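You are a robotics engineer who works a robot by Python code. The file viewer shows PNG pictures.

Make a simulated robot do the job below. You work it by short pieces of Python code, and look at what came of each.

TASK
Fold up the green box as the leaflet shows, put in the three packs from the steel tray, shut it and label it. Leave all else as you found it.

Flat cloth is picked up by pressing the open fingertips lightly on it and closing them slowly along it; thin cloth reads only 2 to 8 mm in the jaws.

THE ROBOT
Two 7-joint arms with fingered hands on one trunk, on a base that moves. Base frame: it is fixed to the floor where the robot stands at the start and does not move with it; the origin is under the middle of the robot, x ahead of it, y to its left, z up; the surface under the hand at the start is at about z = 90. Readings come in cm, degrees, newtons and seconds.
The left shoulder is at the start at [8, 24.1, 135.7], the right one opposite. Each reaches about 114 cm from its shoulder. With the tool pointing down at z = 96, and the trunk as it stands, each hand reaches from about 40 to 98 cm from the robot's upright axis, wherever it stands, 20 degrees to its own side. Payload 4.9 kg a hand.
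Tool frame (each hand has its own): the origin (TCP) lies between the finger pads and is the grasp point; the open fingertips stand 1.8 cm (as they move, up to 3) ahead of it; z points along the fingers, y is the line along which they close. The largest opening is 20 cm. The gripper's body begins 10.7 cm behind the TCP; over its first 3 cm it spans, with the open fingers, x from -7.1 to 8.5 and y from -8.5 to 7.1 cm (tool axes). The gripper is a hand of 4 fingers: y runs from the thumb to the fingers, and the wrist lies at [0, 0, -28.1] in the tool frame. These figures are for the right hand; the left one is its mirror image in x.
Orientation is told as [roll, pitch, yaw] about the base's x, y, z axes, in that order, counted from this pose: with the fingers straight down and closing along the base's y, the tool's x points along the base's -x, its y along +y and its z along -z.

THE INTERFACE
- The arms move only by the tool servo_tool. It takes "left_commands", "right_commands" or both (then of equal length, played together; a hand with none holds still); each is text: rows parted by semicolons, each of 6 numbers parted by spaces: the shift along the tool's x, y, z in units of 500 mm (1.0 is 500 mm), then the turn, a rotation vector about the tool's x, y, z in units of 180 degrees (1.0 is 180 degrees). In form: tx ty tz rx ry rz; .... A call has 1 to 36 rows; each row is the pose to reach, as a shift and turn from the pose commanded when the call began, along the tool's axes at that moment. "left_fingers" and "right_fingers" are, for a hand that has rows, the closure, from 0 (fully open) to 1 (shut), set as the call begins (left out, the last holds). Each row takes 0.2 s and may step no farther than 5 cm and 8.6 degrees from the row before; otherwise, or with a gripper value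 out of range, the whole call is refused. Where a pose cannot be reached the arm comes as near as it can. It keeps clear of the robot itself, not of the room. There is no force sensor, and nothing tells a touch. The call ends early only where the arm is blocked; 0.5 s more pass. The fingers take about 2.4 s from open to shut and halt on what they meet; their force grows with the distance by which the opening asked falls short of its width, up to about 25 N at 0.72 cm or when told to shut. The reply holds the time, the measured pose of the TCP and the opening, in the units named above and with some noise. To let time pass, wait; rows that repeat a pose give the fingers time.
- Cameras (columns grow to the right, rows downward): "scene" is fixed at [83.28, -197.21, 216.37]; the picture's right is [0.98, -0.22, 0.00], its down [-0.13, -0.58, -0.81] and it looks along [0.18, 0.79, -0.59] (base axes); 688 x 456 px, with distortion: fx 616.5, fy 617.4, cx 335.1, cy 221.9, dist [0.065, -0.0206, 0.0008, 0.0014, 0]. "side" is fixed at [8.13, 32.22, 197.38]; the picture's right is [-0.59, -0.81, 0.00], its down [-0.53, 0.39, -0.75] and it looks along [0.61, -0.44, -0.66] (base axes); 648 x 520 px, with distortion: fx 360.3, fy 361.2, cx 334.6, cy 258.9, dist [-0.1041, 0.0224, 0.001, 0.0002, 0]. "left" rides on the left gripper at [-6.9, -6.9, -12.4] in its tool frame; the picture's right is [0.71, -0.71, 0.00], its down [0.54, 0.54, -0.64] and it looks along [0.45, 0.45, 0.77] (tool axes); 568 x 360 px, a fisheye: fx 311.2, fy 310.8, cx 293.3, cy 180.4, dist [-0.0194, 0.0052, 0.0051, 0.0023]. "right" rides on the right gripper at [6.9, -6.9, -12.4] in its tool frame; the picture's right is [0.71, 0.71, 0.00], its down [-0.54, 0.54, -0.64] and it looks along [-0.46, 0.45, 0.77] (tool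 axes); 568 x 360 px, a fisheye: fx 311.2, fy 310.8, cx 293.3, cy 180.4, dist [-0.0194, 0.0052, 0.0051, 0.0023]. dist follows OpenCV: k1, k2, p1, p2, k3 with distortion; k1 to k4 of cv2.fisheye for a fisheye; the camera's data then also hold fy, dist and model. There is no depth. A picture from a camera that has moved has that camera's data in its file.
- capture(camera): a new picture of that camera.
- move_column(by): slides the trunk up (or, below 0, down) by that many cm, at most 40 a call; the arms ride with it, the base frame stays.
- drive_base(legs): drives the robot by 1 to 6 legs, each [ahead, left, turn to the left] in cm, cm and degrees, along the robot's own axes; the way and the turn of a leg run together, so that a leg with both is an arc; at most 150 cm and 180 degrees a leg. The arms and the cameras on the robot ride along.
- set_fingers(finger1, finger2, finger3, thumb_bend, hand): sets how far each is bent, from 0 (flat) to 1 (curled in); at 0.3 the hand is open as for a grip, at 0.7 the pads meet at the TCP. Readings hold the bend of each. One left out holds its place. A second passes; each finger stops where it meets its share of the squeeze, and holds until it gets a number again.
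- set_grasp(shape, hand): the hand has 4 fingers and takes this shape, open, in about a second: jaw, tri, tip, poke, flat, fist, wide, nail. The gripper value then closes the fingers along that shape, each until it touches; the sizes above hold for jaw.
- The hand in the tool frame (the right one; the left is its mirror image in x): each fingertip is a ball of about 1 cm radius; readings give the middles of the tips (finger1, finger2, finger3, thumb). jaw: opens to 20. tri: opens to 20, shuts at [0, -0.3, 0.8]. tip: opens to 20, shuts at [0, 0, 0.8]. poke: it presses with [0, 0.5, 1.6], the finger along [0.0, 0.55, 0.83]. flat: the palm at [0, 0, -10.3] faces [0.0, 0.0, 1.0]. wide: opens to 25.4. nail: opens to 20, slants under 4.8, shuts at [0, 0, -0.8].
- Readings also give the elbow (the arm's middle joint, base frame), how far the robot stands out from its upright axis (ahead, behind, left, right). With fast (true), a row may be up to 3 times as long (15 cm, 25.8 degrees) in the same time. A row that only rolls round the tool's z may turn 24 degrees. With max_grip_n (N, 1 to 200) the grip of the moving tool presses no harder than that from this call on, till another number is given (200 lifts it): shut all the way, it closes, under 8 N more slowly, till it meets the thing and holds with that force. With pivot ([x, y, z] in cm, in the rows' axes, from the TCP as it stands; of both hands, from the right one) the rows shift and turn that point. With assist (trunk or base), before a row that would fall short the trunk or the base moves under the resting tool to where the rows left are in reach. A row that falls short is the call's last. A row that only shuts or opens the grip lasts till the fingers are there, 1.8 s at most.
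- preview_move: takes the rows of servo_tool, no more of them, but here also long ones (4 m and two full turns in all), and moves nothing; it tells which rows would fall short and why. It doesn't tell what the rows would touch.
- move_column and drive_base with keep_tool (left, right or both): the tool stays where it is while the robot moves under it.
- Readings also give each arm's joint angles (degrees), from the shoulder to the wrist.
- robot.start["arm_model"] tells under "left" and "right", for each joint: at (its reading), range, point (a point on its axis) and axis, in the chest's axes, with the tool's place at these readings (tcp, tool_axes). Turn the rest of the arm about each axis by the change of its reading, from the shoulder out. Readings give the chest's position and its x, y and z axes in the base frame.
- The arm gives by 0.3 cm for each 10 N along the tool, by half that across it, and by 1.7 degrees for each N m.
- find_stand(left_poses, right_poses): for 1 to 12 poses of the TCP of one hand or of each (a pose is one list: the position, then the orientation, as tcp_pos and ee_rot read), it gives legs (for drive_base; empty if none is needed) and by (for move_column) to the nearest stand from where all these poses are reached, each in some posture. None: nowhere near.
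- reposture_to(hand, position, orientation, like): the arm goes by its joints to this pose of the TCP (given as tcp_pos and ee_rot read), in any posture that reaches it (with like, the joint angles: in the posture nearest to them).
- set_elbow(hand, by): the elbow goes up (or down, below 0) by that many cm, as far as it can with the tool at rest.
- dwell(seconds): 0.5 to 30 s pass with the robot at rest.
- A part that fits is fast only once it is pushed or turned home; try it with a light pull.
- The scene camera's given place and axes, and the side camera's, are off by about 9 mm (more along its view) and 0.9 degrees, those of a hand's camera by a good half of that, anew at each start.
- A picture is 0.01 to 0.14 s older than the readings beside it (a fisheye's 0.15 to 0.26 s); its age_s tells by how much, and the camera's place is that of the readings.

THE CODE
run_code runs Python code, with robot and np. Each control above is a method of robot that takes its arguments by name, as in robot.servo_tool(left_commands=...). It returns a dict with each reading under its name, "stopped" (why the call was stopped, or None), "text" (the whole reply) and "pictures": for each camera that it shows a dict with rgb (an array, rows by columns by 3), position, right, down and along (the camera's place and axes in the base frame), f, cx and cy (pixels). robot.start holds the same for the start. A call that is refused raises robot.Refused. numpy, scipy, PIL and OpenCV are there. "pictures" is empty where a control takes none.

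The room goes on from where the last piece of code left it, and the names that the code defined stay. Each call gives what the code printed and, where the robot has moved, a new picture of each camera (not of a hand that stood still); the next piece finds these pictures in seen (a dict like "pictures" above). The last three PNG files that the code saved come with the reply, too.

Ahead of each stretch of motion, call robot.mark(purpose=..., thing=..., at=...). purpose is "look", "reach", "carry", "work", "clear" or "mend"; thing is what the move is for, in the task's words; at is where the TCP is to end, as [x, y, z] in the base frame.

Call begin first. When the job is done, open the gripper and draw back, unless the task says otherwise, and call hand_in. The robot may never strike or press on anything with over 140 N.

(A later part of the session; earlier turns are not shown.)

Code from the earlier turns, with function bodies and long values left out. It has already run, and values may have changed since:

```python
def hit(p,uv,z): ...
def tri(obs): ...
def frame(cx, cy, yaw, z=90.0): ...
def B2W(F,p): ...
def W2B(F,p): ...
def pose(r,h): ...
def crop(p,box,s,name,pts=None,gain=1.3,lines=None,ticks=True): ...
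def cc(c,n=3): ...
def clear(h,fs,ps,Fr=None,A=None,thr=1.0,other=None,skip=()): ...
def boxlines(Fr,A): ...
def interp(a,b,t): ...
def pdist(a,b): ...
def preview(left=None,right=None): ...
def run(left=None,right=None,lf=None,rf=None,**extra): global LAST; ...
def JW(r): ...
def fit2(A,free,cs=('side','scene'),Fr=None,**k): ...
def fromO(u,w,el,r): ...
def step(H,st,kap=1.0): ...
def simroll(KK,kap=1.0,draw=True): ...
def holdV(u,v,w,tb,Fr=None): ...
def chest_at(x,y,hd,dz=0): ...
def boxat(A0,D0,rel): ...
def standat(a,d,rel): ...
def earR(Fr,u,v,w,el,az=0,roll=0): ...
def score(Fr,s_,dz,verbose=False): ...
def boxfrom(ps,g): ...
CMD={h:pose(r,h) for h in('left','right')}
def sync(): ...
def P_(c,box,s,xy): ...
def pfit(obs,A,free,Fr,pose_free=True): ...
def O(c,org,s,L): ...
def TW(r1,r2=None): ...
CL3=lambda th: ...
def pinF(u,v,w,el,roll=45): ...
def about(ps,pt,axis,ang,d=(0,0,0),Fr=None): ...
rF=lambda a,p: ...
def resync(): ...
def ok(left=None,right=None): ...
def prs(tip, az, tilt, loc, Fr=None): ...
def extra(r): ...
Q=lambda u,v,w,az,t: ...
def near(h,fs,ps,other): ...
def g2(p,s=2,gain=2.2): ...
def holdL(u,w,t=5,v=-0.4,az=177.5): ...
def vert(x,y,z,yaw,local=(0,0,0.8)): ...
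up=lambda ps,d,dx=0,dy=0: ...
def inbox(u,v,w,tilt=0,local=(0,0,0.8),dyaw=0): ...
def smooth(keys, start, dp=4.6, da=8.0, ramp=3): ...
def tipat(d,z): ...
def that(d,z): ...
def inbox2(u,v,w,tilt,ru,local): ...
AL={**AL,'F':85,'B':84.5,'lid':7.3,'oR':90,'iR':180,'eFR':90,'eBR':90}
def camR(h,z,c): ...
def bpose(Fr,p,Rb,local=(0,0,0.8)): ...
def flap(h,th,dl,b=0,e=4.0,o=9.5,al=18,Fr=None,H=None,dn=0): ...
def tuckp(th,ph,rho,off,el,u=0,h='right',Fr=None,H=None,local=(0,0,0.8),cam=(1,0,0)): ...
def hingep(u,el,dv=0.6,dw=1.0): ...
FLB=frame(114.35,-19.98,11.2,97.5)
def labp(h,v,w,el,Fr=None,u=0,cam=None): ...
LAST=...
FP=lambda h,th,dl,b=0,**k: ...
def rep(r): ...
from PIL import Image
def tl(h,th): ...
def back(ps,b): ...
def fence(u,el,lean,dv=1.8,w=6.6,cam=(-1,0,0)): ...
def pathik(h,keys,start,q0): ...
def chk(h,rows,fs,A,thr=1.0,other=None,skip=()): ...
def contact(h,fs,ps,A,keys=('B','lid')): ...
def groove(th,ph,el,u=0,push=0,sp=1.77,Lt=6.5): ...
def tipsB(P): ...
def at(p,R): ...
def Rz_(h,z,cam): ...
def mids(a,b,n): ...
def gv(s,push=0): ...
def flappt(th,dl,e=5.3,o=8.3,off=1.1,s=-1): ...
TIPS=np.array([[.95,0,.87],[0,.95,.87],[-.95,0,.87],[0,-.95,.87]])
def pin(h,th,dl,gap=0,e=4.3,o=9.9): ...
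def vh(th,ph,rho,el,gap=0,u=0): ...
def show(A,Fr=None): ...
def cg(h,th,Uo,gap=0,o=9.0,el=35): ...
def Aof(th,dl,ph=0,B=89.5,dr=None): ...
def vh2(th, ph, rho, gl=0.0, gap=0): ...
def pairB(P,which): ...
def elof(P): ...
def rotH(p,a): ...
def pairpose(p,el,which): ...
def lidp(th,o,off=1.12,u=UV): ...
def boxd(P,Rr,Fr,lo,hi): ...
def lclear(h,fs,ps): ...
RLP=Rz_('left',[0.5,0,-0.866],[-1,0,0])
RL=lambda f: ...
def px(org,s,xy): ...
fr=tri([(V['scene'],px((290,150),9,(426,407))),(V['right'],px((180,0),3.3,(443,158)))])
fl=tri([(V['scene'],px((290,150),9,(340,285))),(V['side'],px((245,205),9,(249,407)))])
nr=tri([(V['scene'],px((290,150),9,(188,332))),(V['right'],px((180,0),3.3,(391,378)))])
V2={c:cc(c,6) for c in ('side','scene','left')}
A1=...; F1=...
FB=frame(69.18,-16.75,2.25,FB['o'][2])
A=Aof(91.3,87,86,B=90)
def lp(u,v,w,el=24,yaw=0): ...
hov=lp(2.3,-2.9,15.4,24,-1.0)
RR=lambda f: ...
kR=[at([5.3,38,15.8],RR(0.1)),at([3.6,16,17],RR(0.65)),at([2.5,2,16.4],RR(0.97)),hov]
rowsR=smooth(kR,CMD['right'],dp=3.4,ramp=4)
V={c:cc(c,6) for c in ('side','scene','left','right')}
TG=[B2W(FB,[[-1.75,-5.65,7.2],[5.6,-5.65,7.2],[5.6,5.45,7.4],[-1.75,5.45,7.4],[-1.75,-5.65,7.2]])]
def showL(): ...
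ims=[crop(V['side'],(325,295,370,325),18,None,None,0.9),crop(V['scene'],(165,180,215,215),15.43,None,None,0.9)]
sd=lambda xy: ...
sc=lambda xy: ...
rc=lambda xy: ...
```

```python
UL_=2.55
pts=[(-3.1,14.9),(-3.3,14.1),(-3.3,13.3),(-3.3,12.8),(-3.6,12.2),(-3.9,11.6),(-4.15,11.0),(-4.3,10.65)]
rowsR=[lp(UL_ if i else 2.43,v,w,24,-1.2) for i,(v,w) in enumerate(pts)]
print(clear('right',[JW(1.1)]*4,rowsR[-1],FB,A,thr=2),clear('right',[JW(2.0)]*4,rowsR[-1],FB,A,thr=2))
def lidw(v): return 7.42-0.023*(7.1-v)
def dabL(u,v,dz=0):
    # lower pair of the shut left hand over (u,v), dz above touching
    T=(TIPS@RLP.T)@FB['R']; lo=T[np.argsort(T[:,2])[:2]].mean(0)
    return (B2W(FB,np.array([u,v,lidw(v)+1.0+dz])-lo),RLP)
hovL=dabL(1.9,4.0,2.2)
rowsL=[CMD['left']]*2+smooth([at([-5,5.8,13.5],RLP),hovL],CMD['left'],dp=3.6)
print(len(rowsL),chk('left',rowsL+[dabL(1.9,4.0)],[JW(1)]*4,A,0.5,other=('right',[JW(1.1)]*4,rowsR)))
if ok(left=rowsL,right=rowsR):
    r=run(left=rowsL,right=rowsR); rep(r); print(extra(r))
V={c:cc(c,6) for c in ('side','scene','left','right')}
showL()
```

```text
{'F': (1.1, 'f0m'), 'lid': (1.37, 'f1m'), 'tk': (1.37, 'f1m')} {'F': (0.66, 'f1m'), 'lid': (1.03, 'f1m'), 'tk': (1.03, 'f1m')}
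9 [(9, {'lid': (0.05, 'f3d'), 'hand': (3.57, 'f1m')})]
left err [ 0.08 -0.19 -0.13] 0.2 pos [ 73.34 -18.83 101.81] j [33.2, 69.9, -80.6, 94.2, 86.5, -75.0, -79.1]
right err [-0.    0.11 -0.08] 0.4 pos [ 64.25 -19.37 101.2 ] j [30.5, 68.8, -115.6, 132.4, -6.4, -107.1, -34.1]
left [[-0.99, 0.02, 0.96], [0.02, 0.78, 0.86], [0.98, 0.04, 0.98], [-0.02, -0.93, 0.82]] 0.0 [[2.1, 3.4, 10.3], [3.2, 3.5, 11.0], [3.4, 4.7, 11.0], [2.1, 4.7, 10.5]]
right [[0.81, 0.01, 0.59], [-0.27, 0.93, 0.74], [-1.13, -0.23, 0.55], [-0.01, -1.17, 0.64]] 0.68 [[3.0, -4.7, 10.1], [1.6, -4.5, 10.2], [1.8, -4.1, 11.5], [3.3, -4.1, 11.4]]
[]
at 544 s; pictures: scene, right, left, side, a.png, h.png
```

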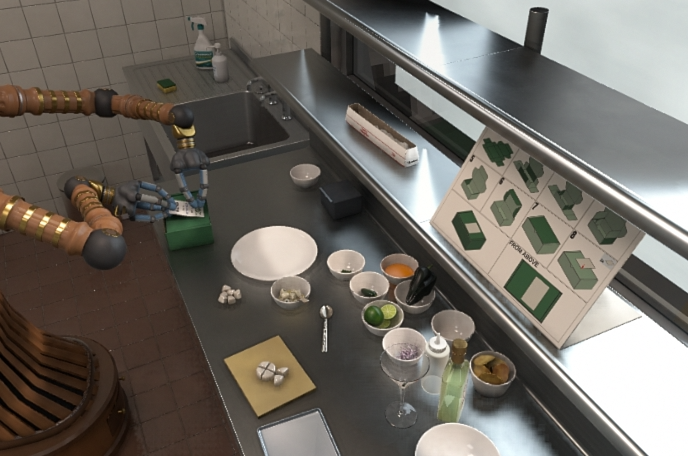

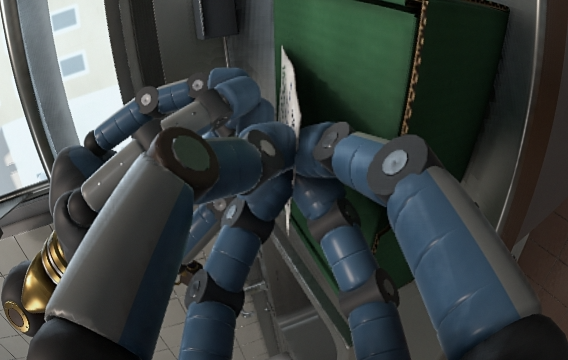

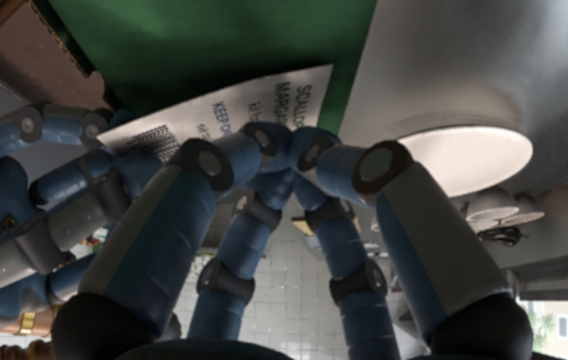

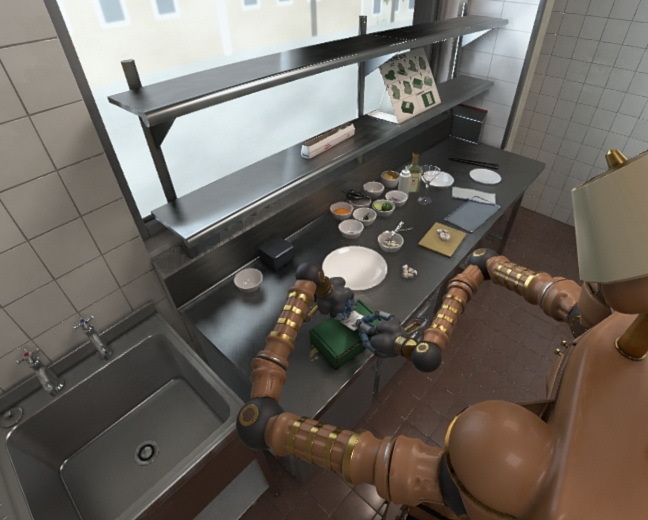

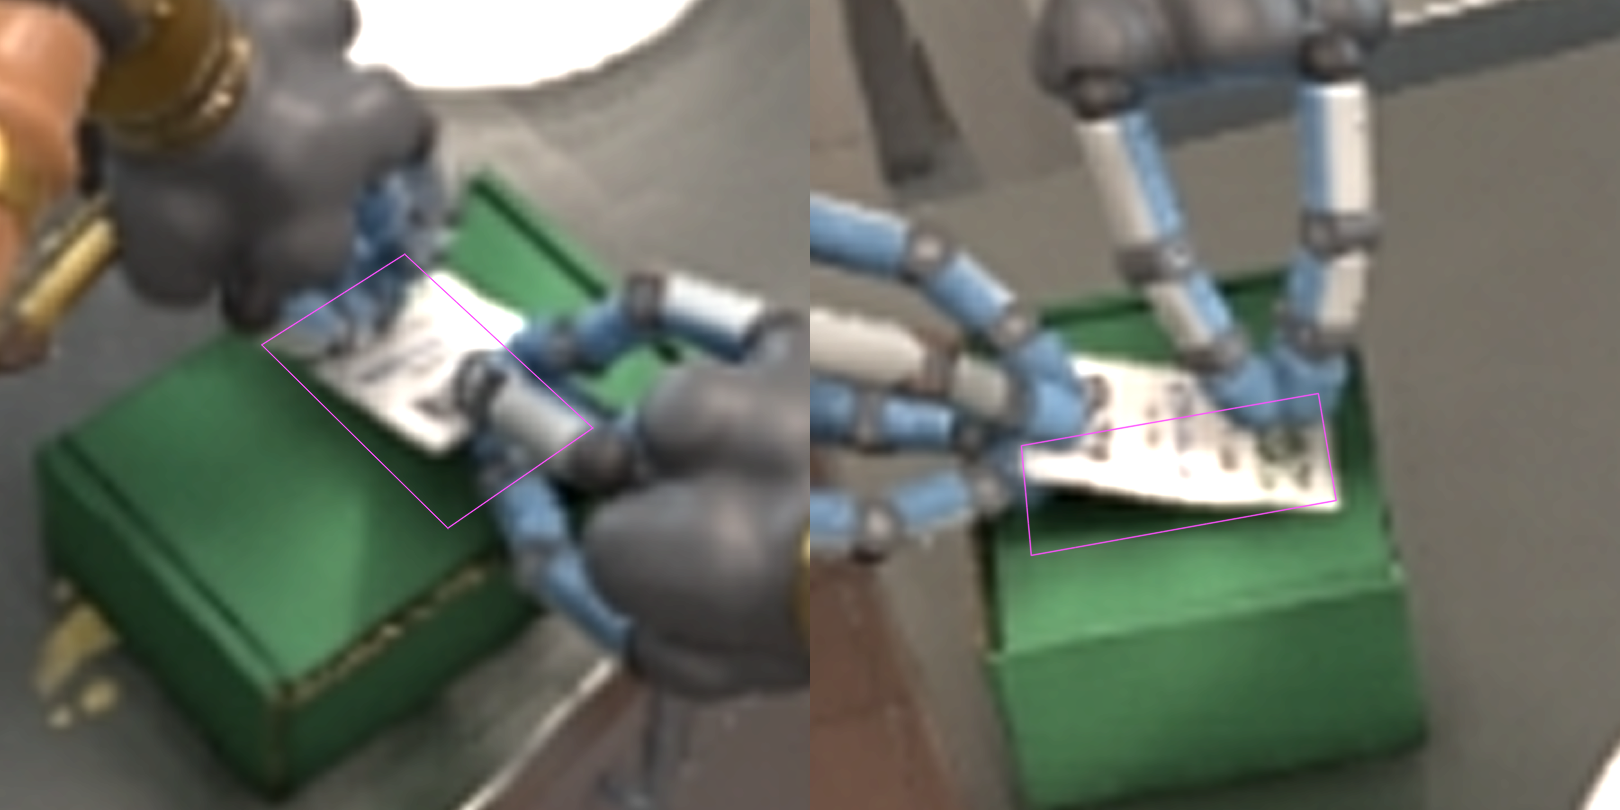

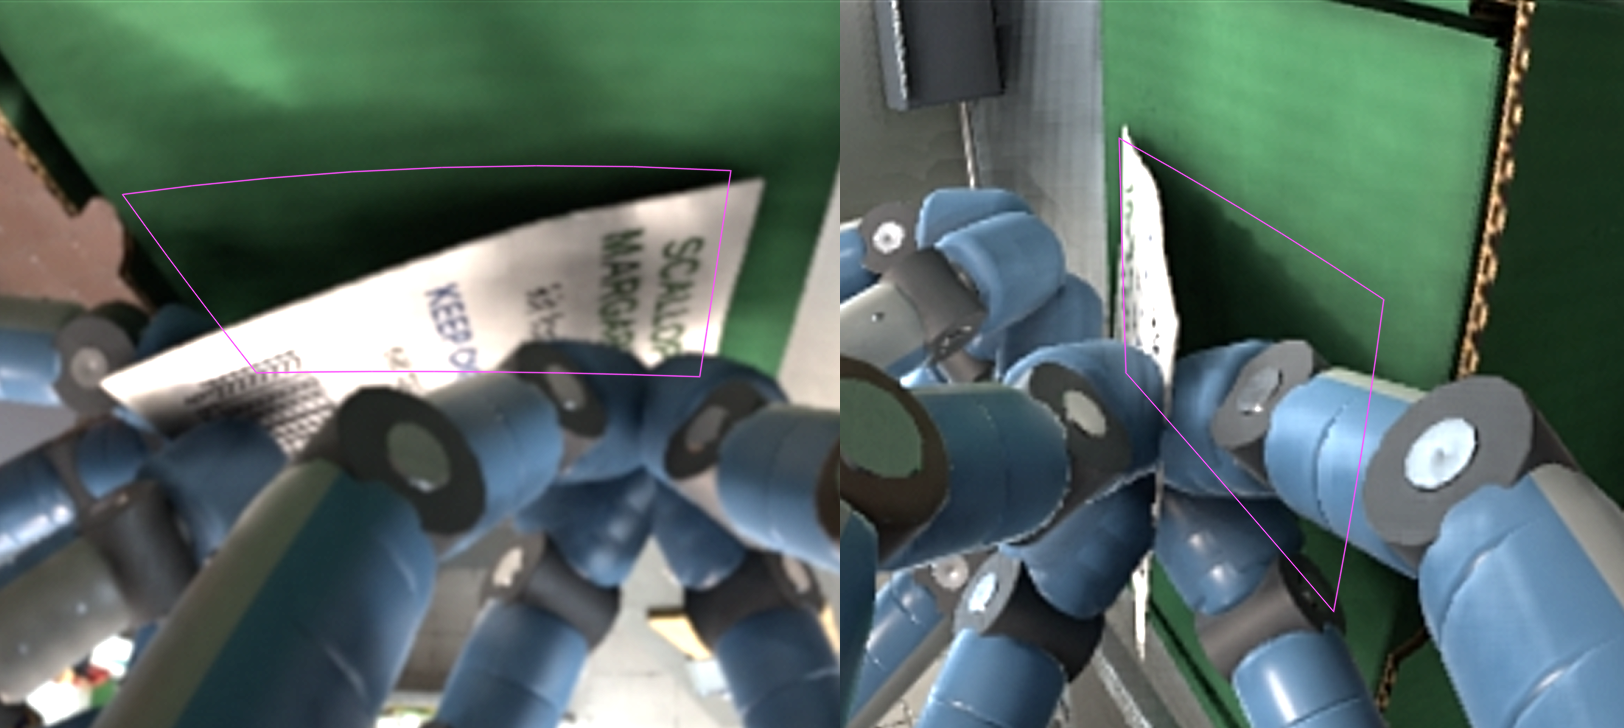

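```python
V={c:cc(c,6) for c in ('side','scene','left','right')}
showL()
print(CMD)
```

```text
{'left': (array([ 73.26, -18.64, 101.94]), array([[ 0.73, -0.68,  0.02],
       [-0.58, -0.64, -0.5 ],
       [ 0.35,  0.35, -0.87]])), 'right': (array([ 64.25, -19.48, 101.28]), array([[-0.27, -0.3 ,  0.91],
       [-0.71,  0.7 ,  0.02],
       [-0.65, -0.65, -0.41]]))}
at 544 s; pictures: a.png, h.png
```

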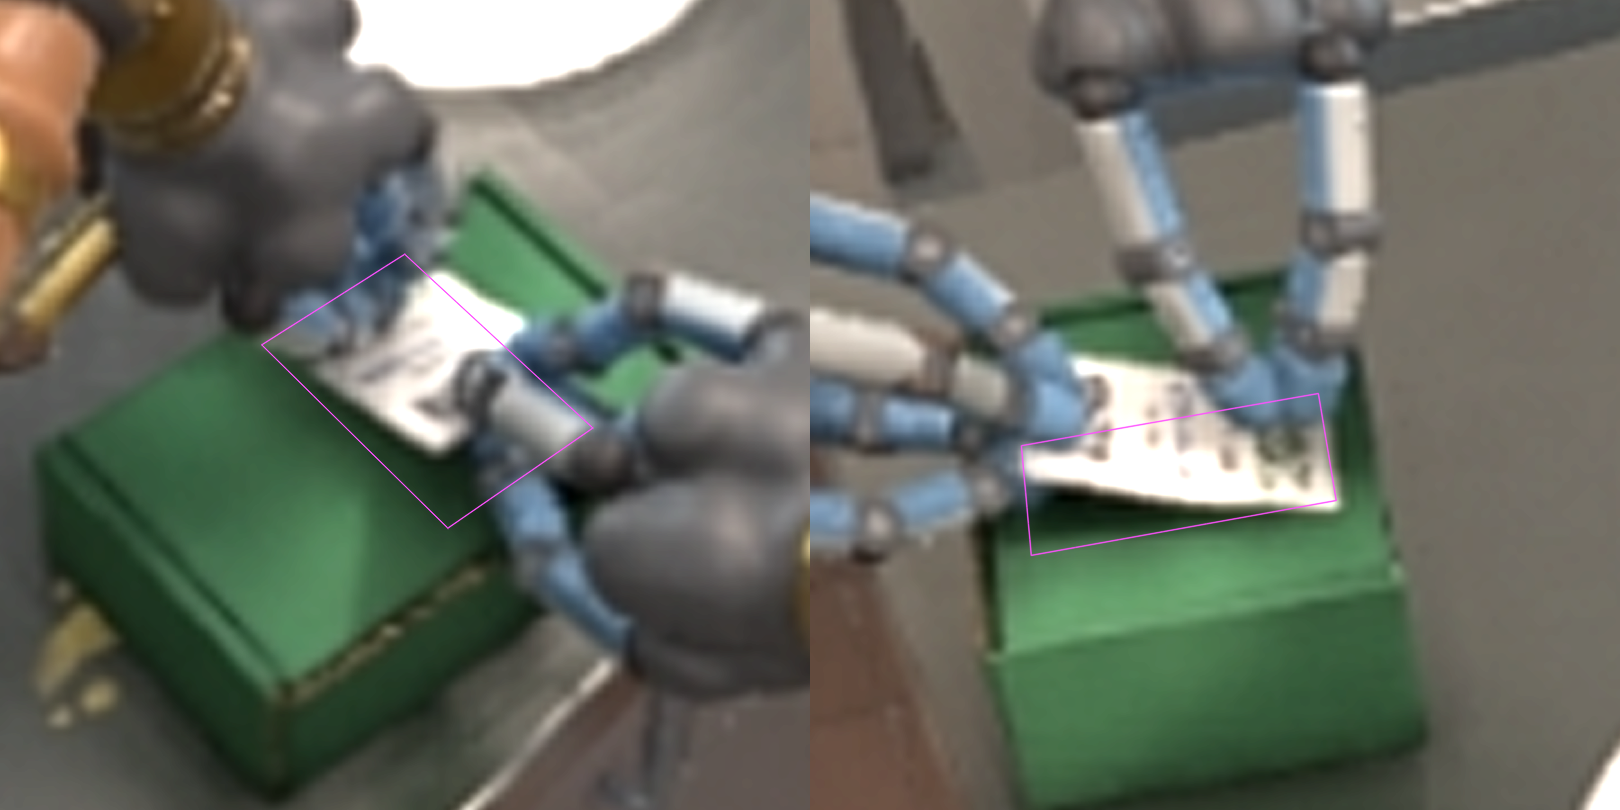

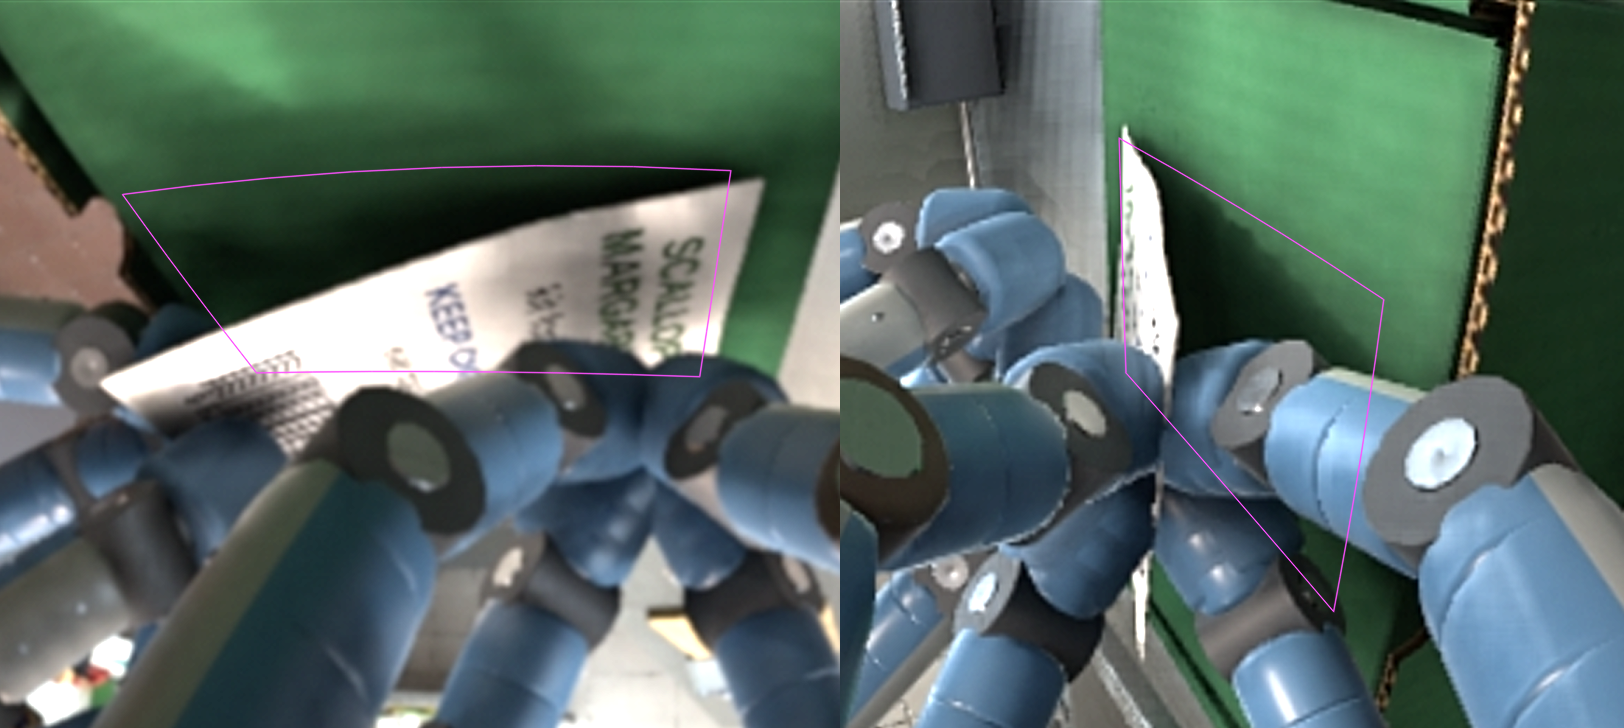

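```python
rowsL=[dabL(1.9,4.4,1.3),dabL(1.9,4.5,0.6),dabL(1.9,4.5,0.15),dabL(1.9,4.5,-0.2)]
if ok(left=rowsL):
    robot.mark(purpose='work',thing='label',at=[round(float(x),1) for x in rowsL[-1][0]])
    r=run(left=rowsL); rep(r)
V={c:cc(c,6) for c in ('side','scene','left','right')}
showL()
```

```text
left err [-0.07 -0.1   0.37] 0.2 pos [ 73.69 -18.72  99.92] j [33.1, 68.4, -81.2, 92.7, 85.3, -74.2, -80.8]
left [[-0.98, 0.11, 0.92], [-0.02, 0.87, 0.95], [0.98, 0.04, 0.98], [0.05, -0.78, 0.81]] 0.0 [[2.1, 3.7, 8.5], [3.1, 3.8, 9.1], [3.3, 5.1, 9.1], [2.1, 5.0, 8.7]]
right [[0.81, 0.01, 0.59], [-0.27, 0.93, 0.74], [-1.13, -0.23, 0.55], [-0.01, -1.17, 0.64]] 0.68 [[3.1, -4.6, 10.2], [1.6, -4.4, 10.2], [1.9, -4.0, 11.6], [3.3, -4.0, 11.5]]
at 545 s; pictures: scene, left, side, a.png, h.png
```

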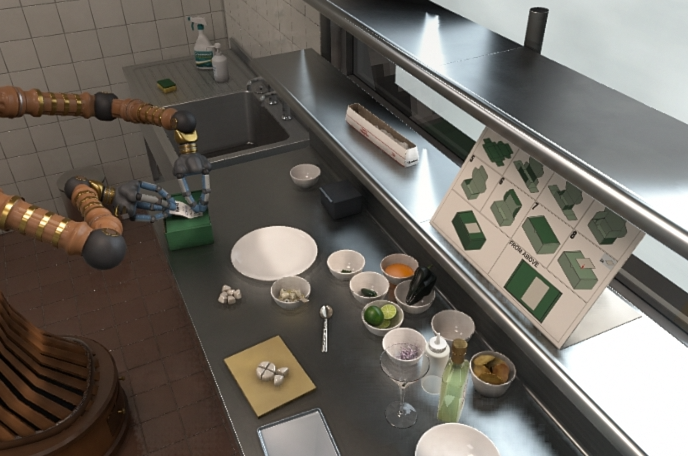

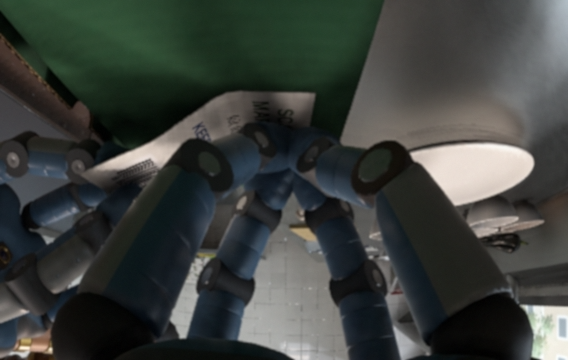

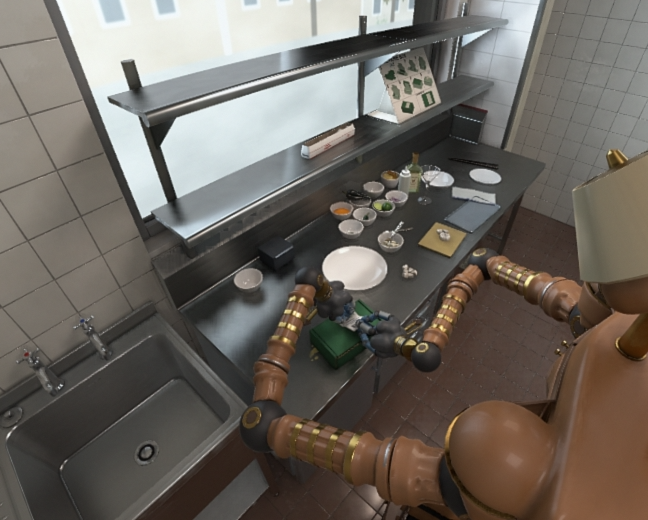

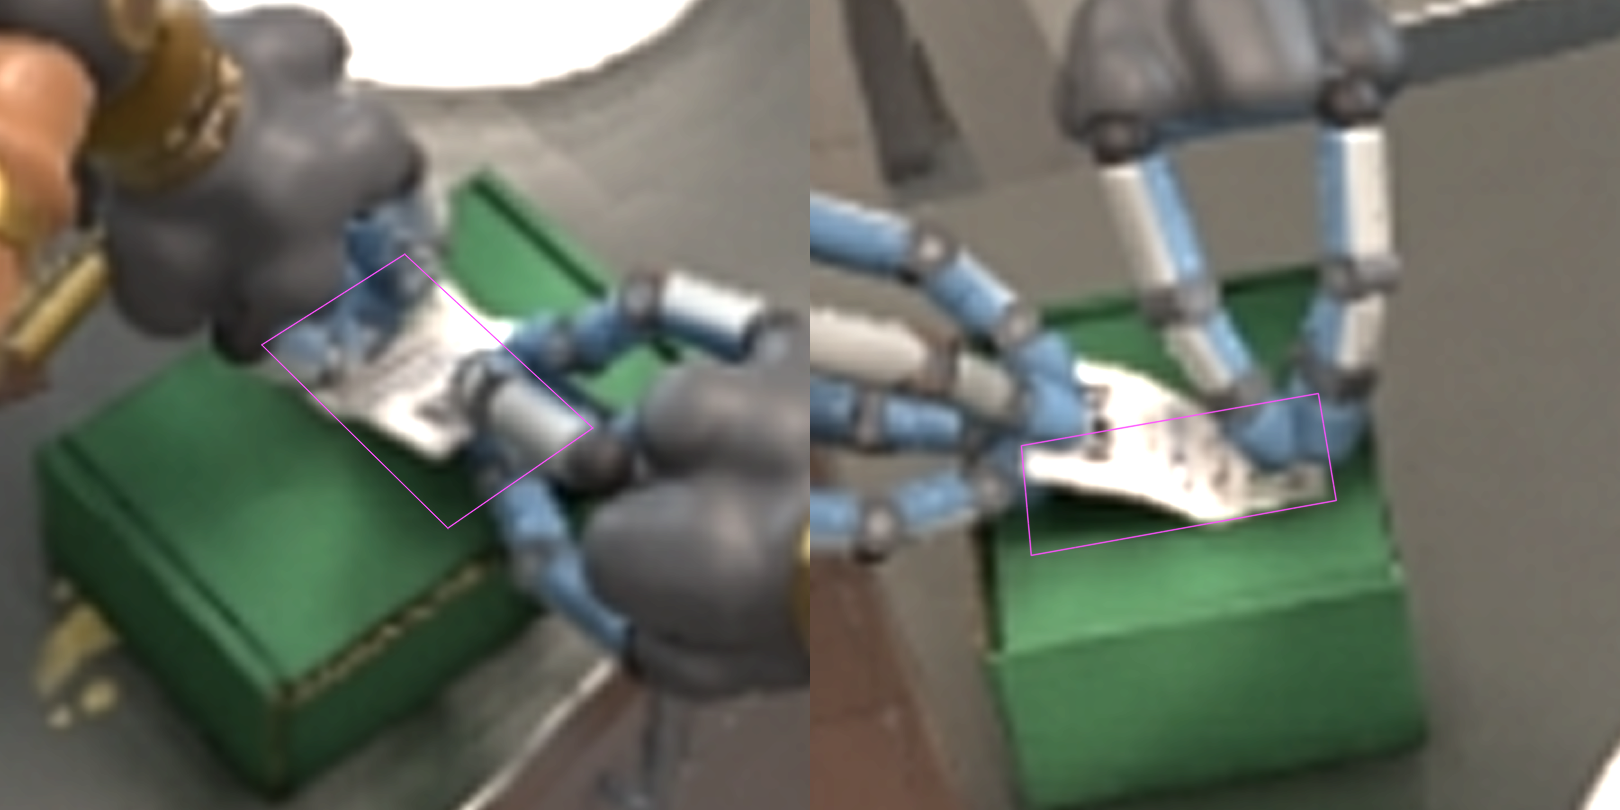

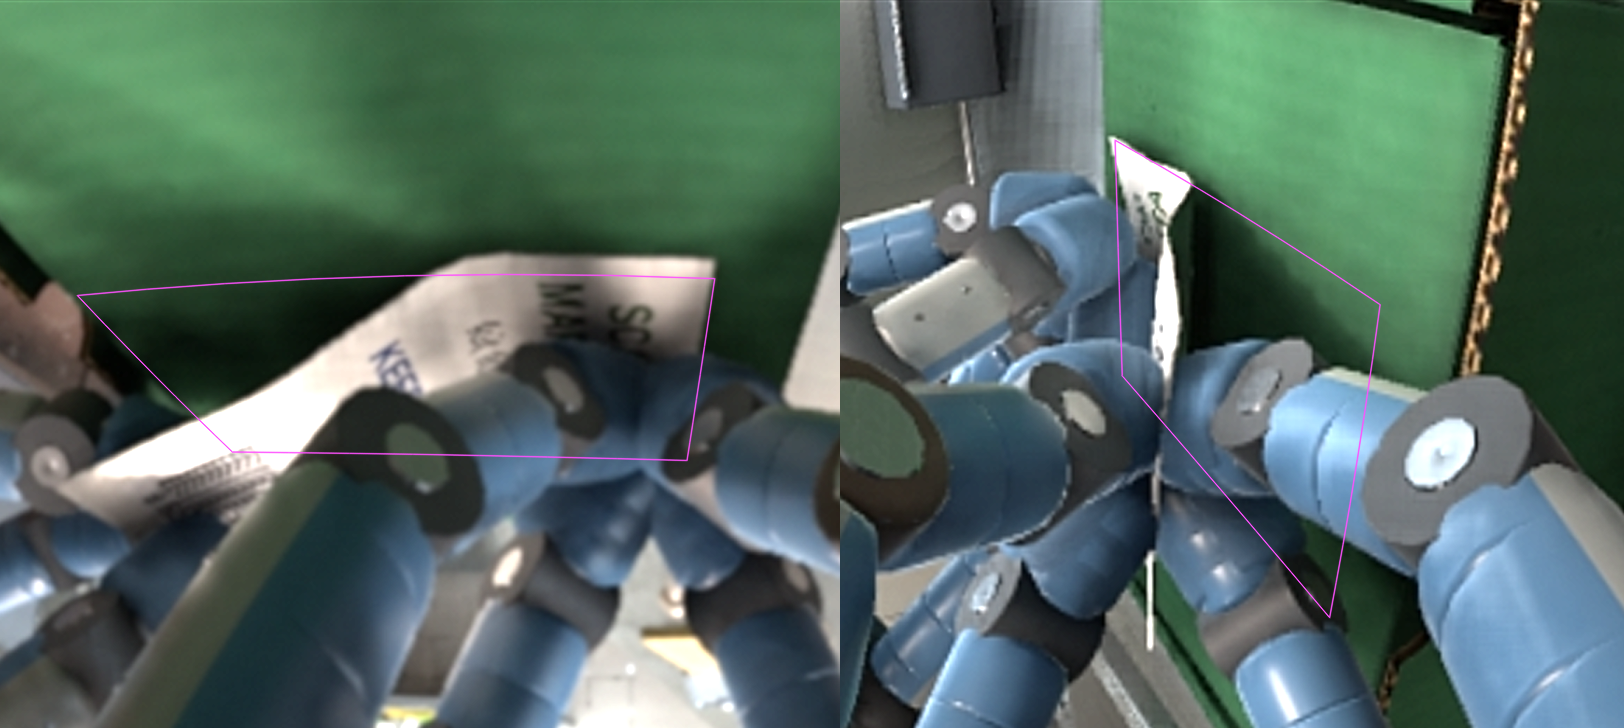

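```python
P0=CMD['right']
rowsR=[P0,P0]+[back(P0,b) for b in (0.8,2.0,3.6,5.2)]
print(chk('right',rowsR,[JW(2.0)]*4,A,thr=0.9))
print(ok(right=rowsR))
for p in rowsR: print(np.round(W2B(FB,p[0]),1))
print(preview(right=rowsR))
print(LAST['right_joint angles'])
```

```text
[(0, {'F': (0.66, 'f1m')}), (1, {'F': (0.66, 'f1m')})]
True
[ 2.5 -5.  11. ]
[ 2.5 -5.  11. ]
[ 2.5 -5.8 11.3]
[ 2.5 -6.9 11.8]
[ 2.5 -8.3 12.4]
[ 2.4 -9.8 13.1]
every row is in reach
right fingertips at the last pose, as now bent (base frame): [[59.9, -20.1, 102.6], [60.0, -18.8, 102.7], [60.4, -18.9, 104.0], [60.5, -20.3, 103.8]]
[30.5, 68.8, -115.6, 132.3, -6.4, -106.9, -34.2]
at 545 s; pictures: scene, side
```

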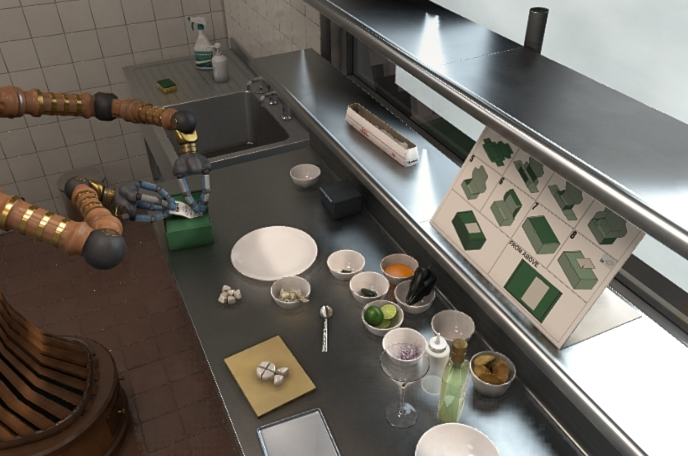

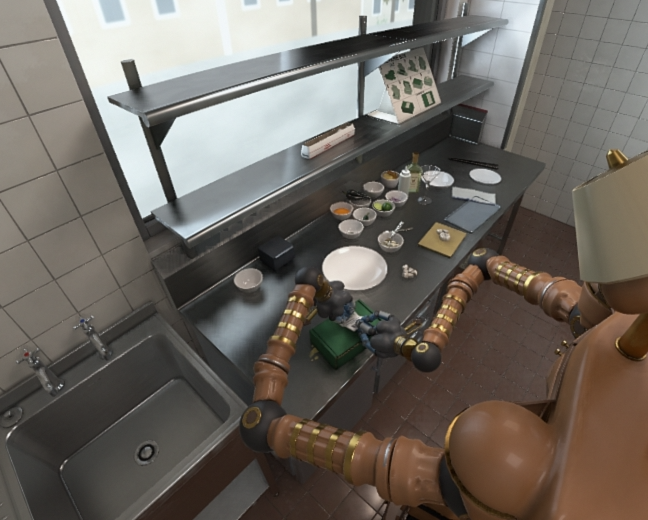

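```python
rowsR=[P0,P0,P0]+[back(P0,b) for b in (0.8,2.0,3.6,5.2)]
if ok(right=rowsR):
    robot.mark(purpose='clear',thing='label',at=[round(float(x),1) for x in rowsR[-1][0]])
    r=run(right=rowsR,rf=0.9); rep(r)
V={c:cc(c,6) for c in ('side','scene','left','right')}
showL()
```

```text
right err [ 0.02  0.03 -0.02] 0.6 pos [ 59.52 -19.54 103.37] j [28.6, 67.7, -115.7, 138.5, -7.4, -115.1, -34.7]
left [[-0.98, 0.11, 0.92], [-0.02, 0.87, 0.95], [0.98, 0.04, 0.98], [0.05, -0.78, 0.81]] 0.0 [[2.0, 3.7, 8.3], [3.1, 3.9, 8.9], [3.2, 5.2, 8.9], [2.0, 5.1, 8.5]]
right [[1.92, 0.04, 0.87], [-0.13, 1.82, 0.8], [-1.96, -0.04, 0.79], [-0.01, -1.89, 0.82]] 1.99 [[3.8, -9.6, 11.5], [1.0, -9.5, 11.6], [1.1, -8.4, 14.0], [3.8, -8.5, 14.0]]
at 548 s; pictures: scene, right, side, a.png, h.png
```

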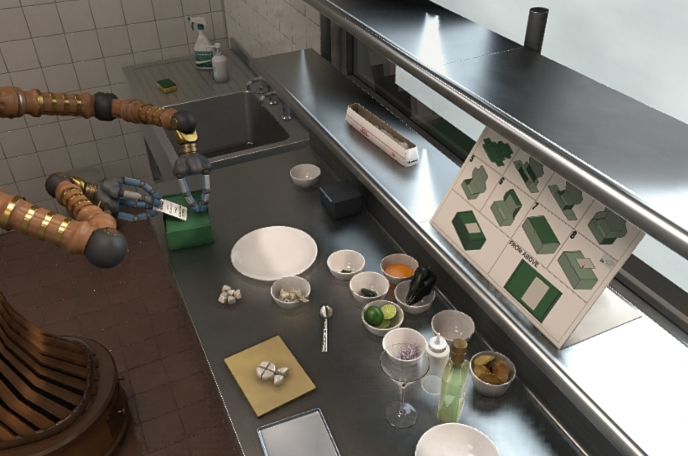

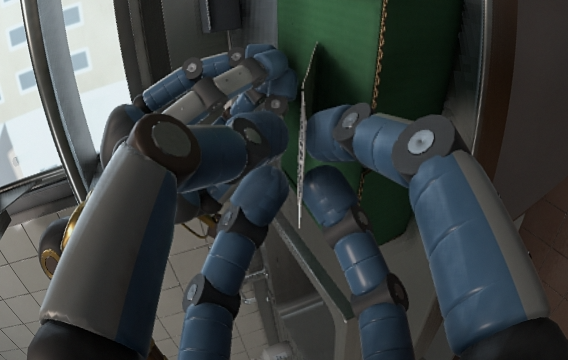

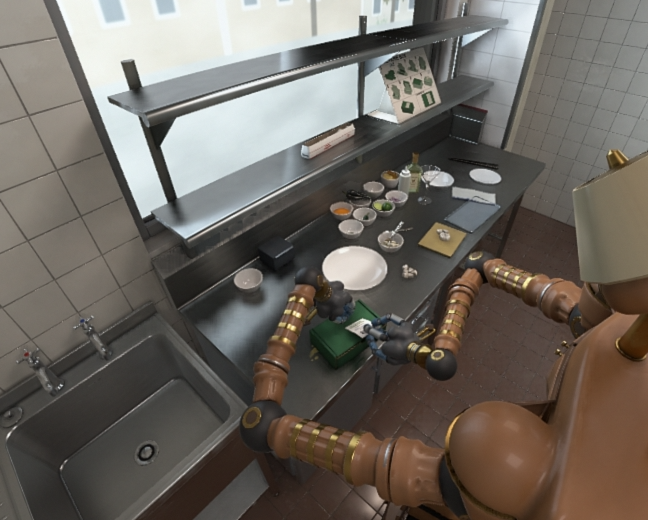

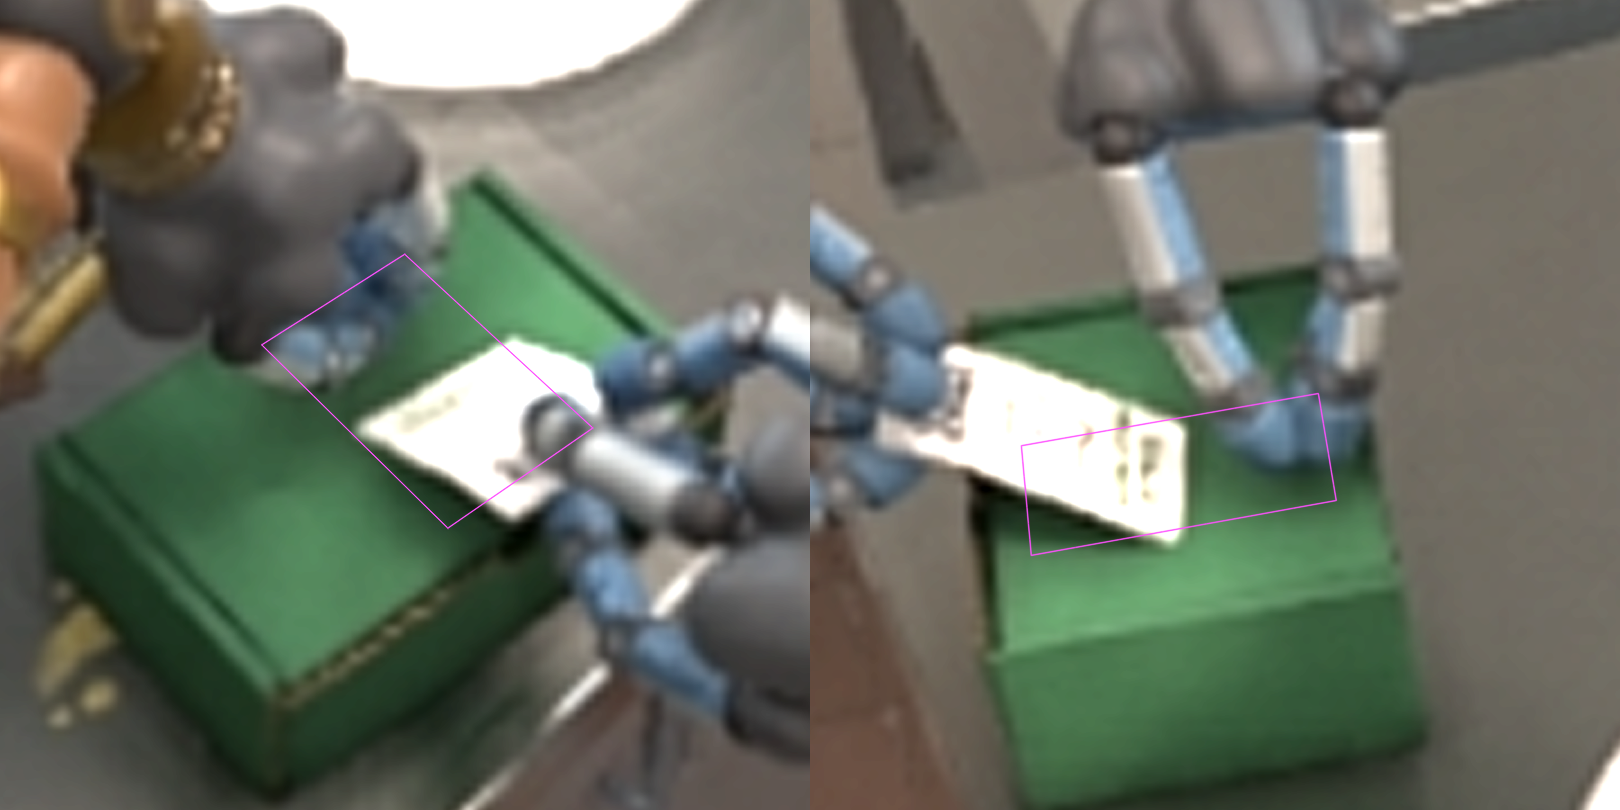

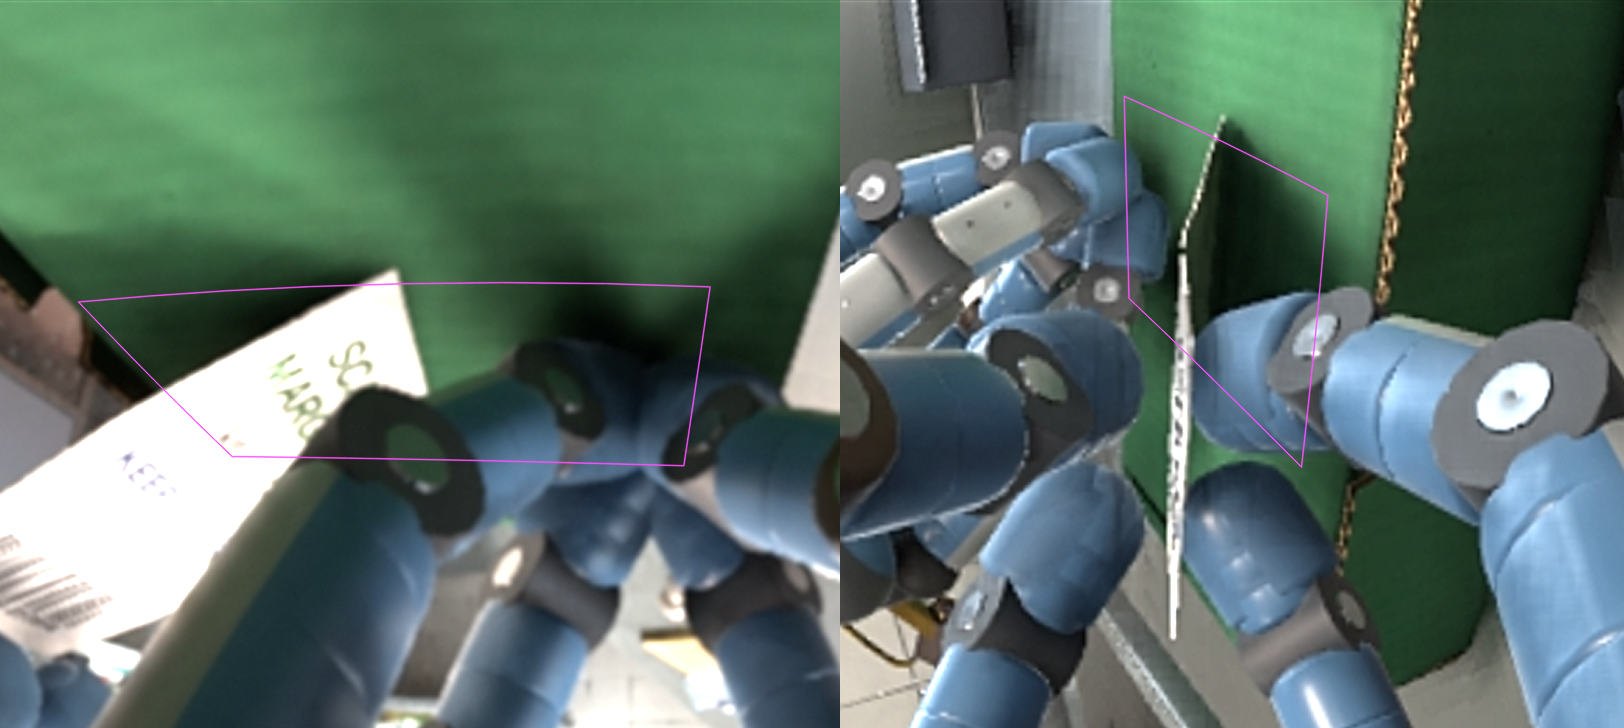

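```python
r=LAST
for h in ('left','right'):
    m=pose(r,h); print(h, np.round(m[0]-CMD[h][0],2), pdist(m,CMD[h]))
print(r['text'])
Image.fromarray(crop(V['right'],(220,20,400,250),6,None,None,1.8,None)).save('r.png')
Image.fromarray(crop(V['left'],(0,60,300,300),5,None,None,1.3,None)).save('l.png')
Image.fromarray(np.hstack([crop(V['side'],(335,300,395,360),14,None,None,1.1,None),crop(V['scene'],(140,180,200,240),14,None,None,1.1,None)])).save('s.png')
```

```text
left [ 0.   -0.04  0.17] (np.float64(0.17548421628677455), np.float64(0.1910989399877816))
right [ 0.02  0.03 -0.02] (np.float64(0.038058418299917886), np.float64(0.5698424465180455))
clock: 548.1
left_tcp_pos: [73.76, -18.66, 99.72]
left_ee_rot: [22.1, 20.8, 141.7]
left_gripper_width: 0.0
left_shape: jaw
left_bend: [0.7, 0.7, 0.69, 0.7]
left_fingertips: [[-0.98, 0.11, 0.92], [-0.02, 0.87, 0.95], [0.98, 0.04, 0.98], [0.05, -0.78, 0.81]]
left_joint angles: [33.0, 68.4, -81.2, 92.6, 85.3, -74.2, -80.8]
left_elbow: [44.65, 25.65, 119.64]
right_tcp_pos: [59.52, -19.54, 103.37]
right_ee_rot: [-57.8, -39.7, 69.1]
right_gripper_width: 1.99
right_shape: jaw
right_bend: [0.66, 0.67, 0.66, 0.66]
right_fingertips: [[1.92, 0.04, 0.87], [-0.13, 1.82, 0.8], [-1.96, -0.04, 0.79], [-0.01, -1.89, 0.82]]
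right_joint angles: [28.6, 67.7, -115.7, 138.5, -7.4, -115.1, -34.7]
right_elbow: [49.73, -57.94, 116.58]
right joints allow a turn about the tool's z of: [270.0, -200.0]
trunk travel left (down, up): [-37.0, 47.0]
robot x, y, heading: [2.02, -20.5, 3.6]
stands out: [79.1, 30.0, 52.3, 48.4]
chest position: [2.66, -20.45, 135.18]
chest axes: [[0.9982, 0.0607, -0.0042], [-0.0607, 0.9982, -0.0003], [0.0042, 0.0006, 1.0]]
at 548 s; pictures: r.png, l.png, s.png
```

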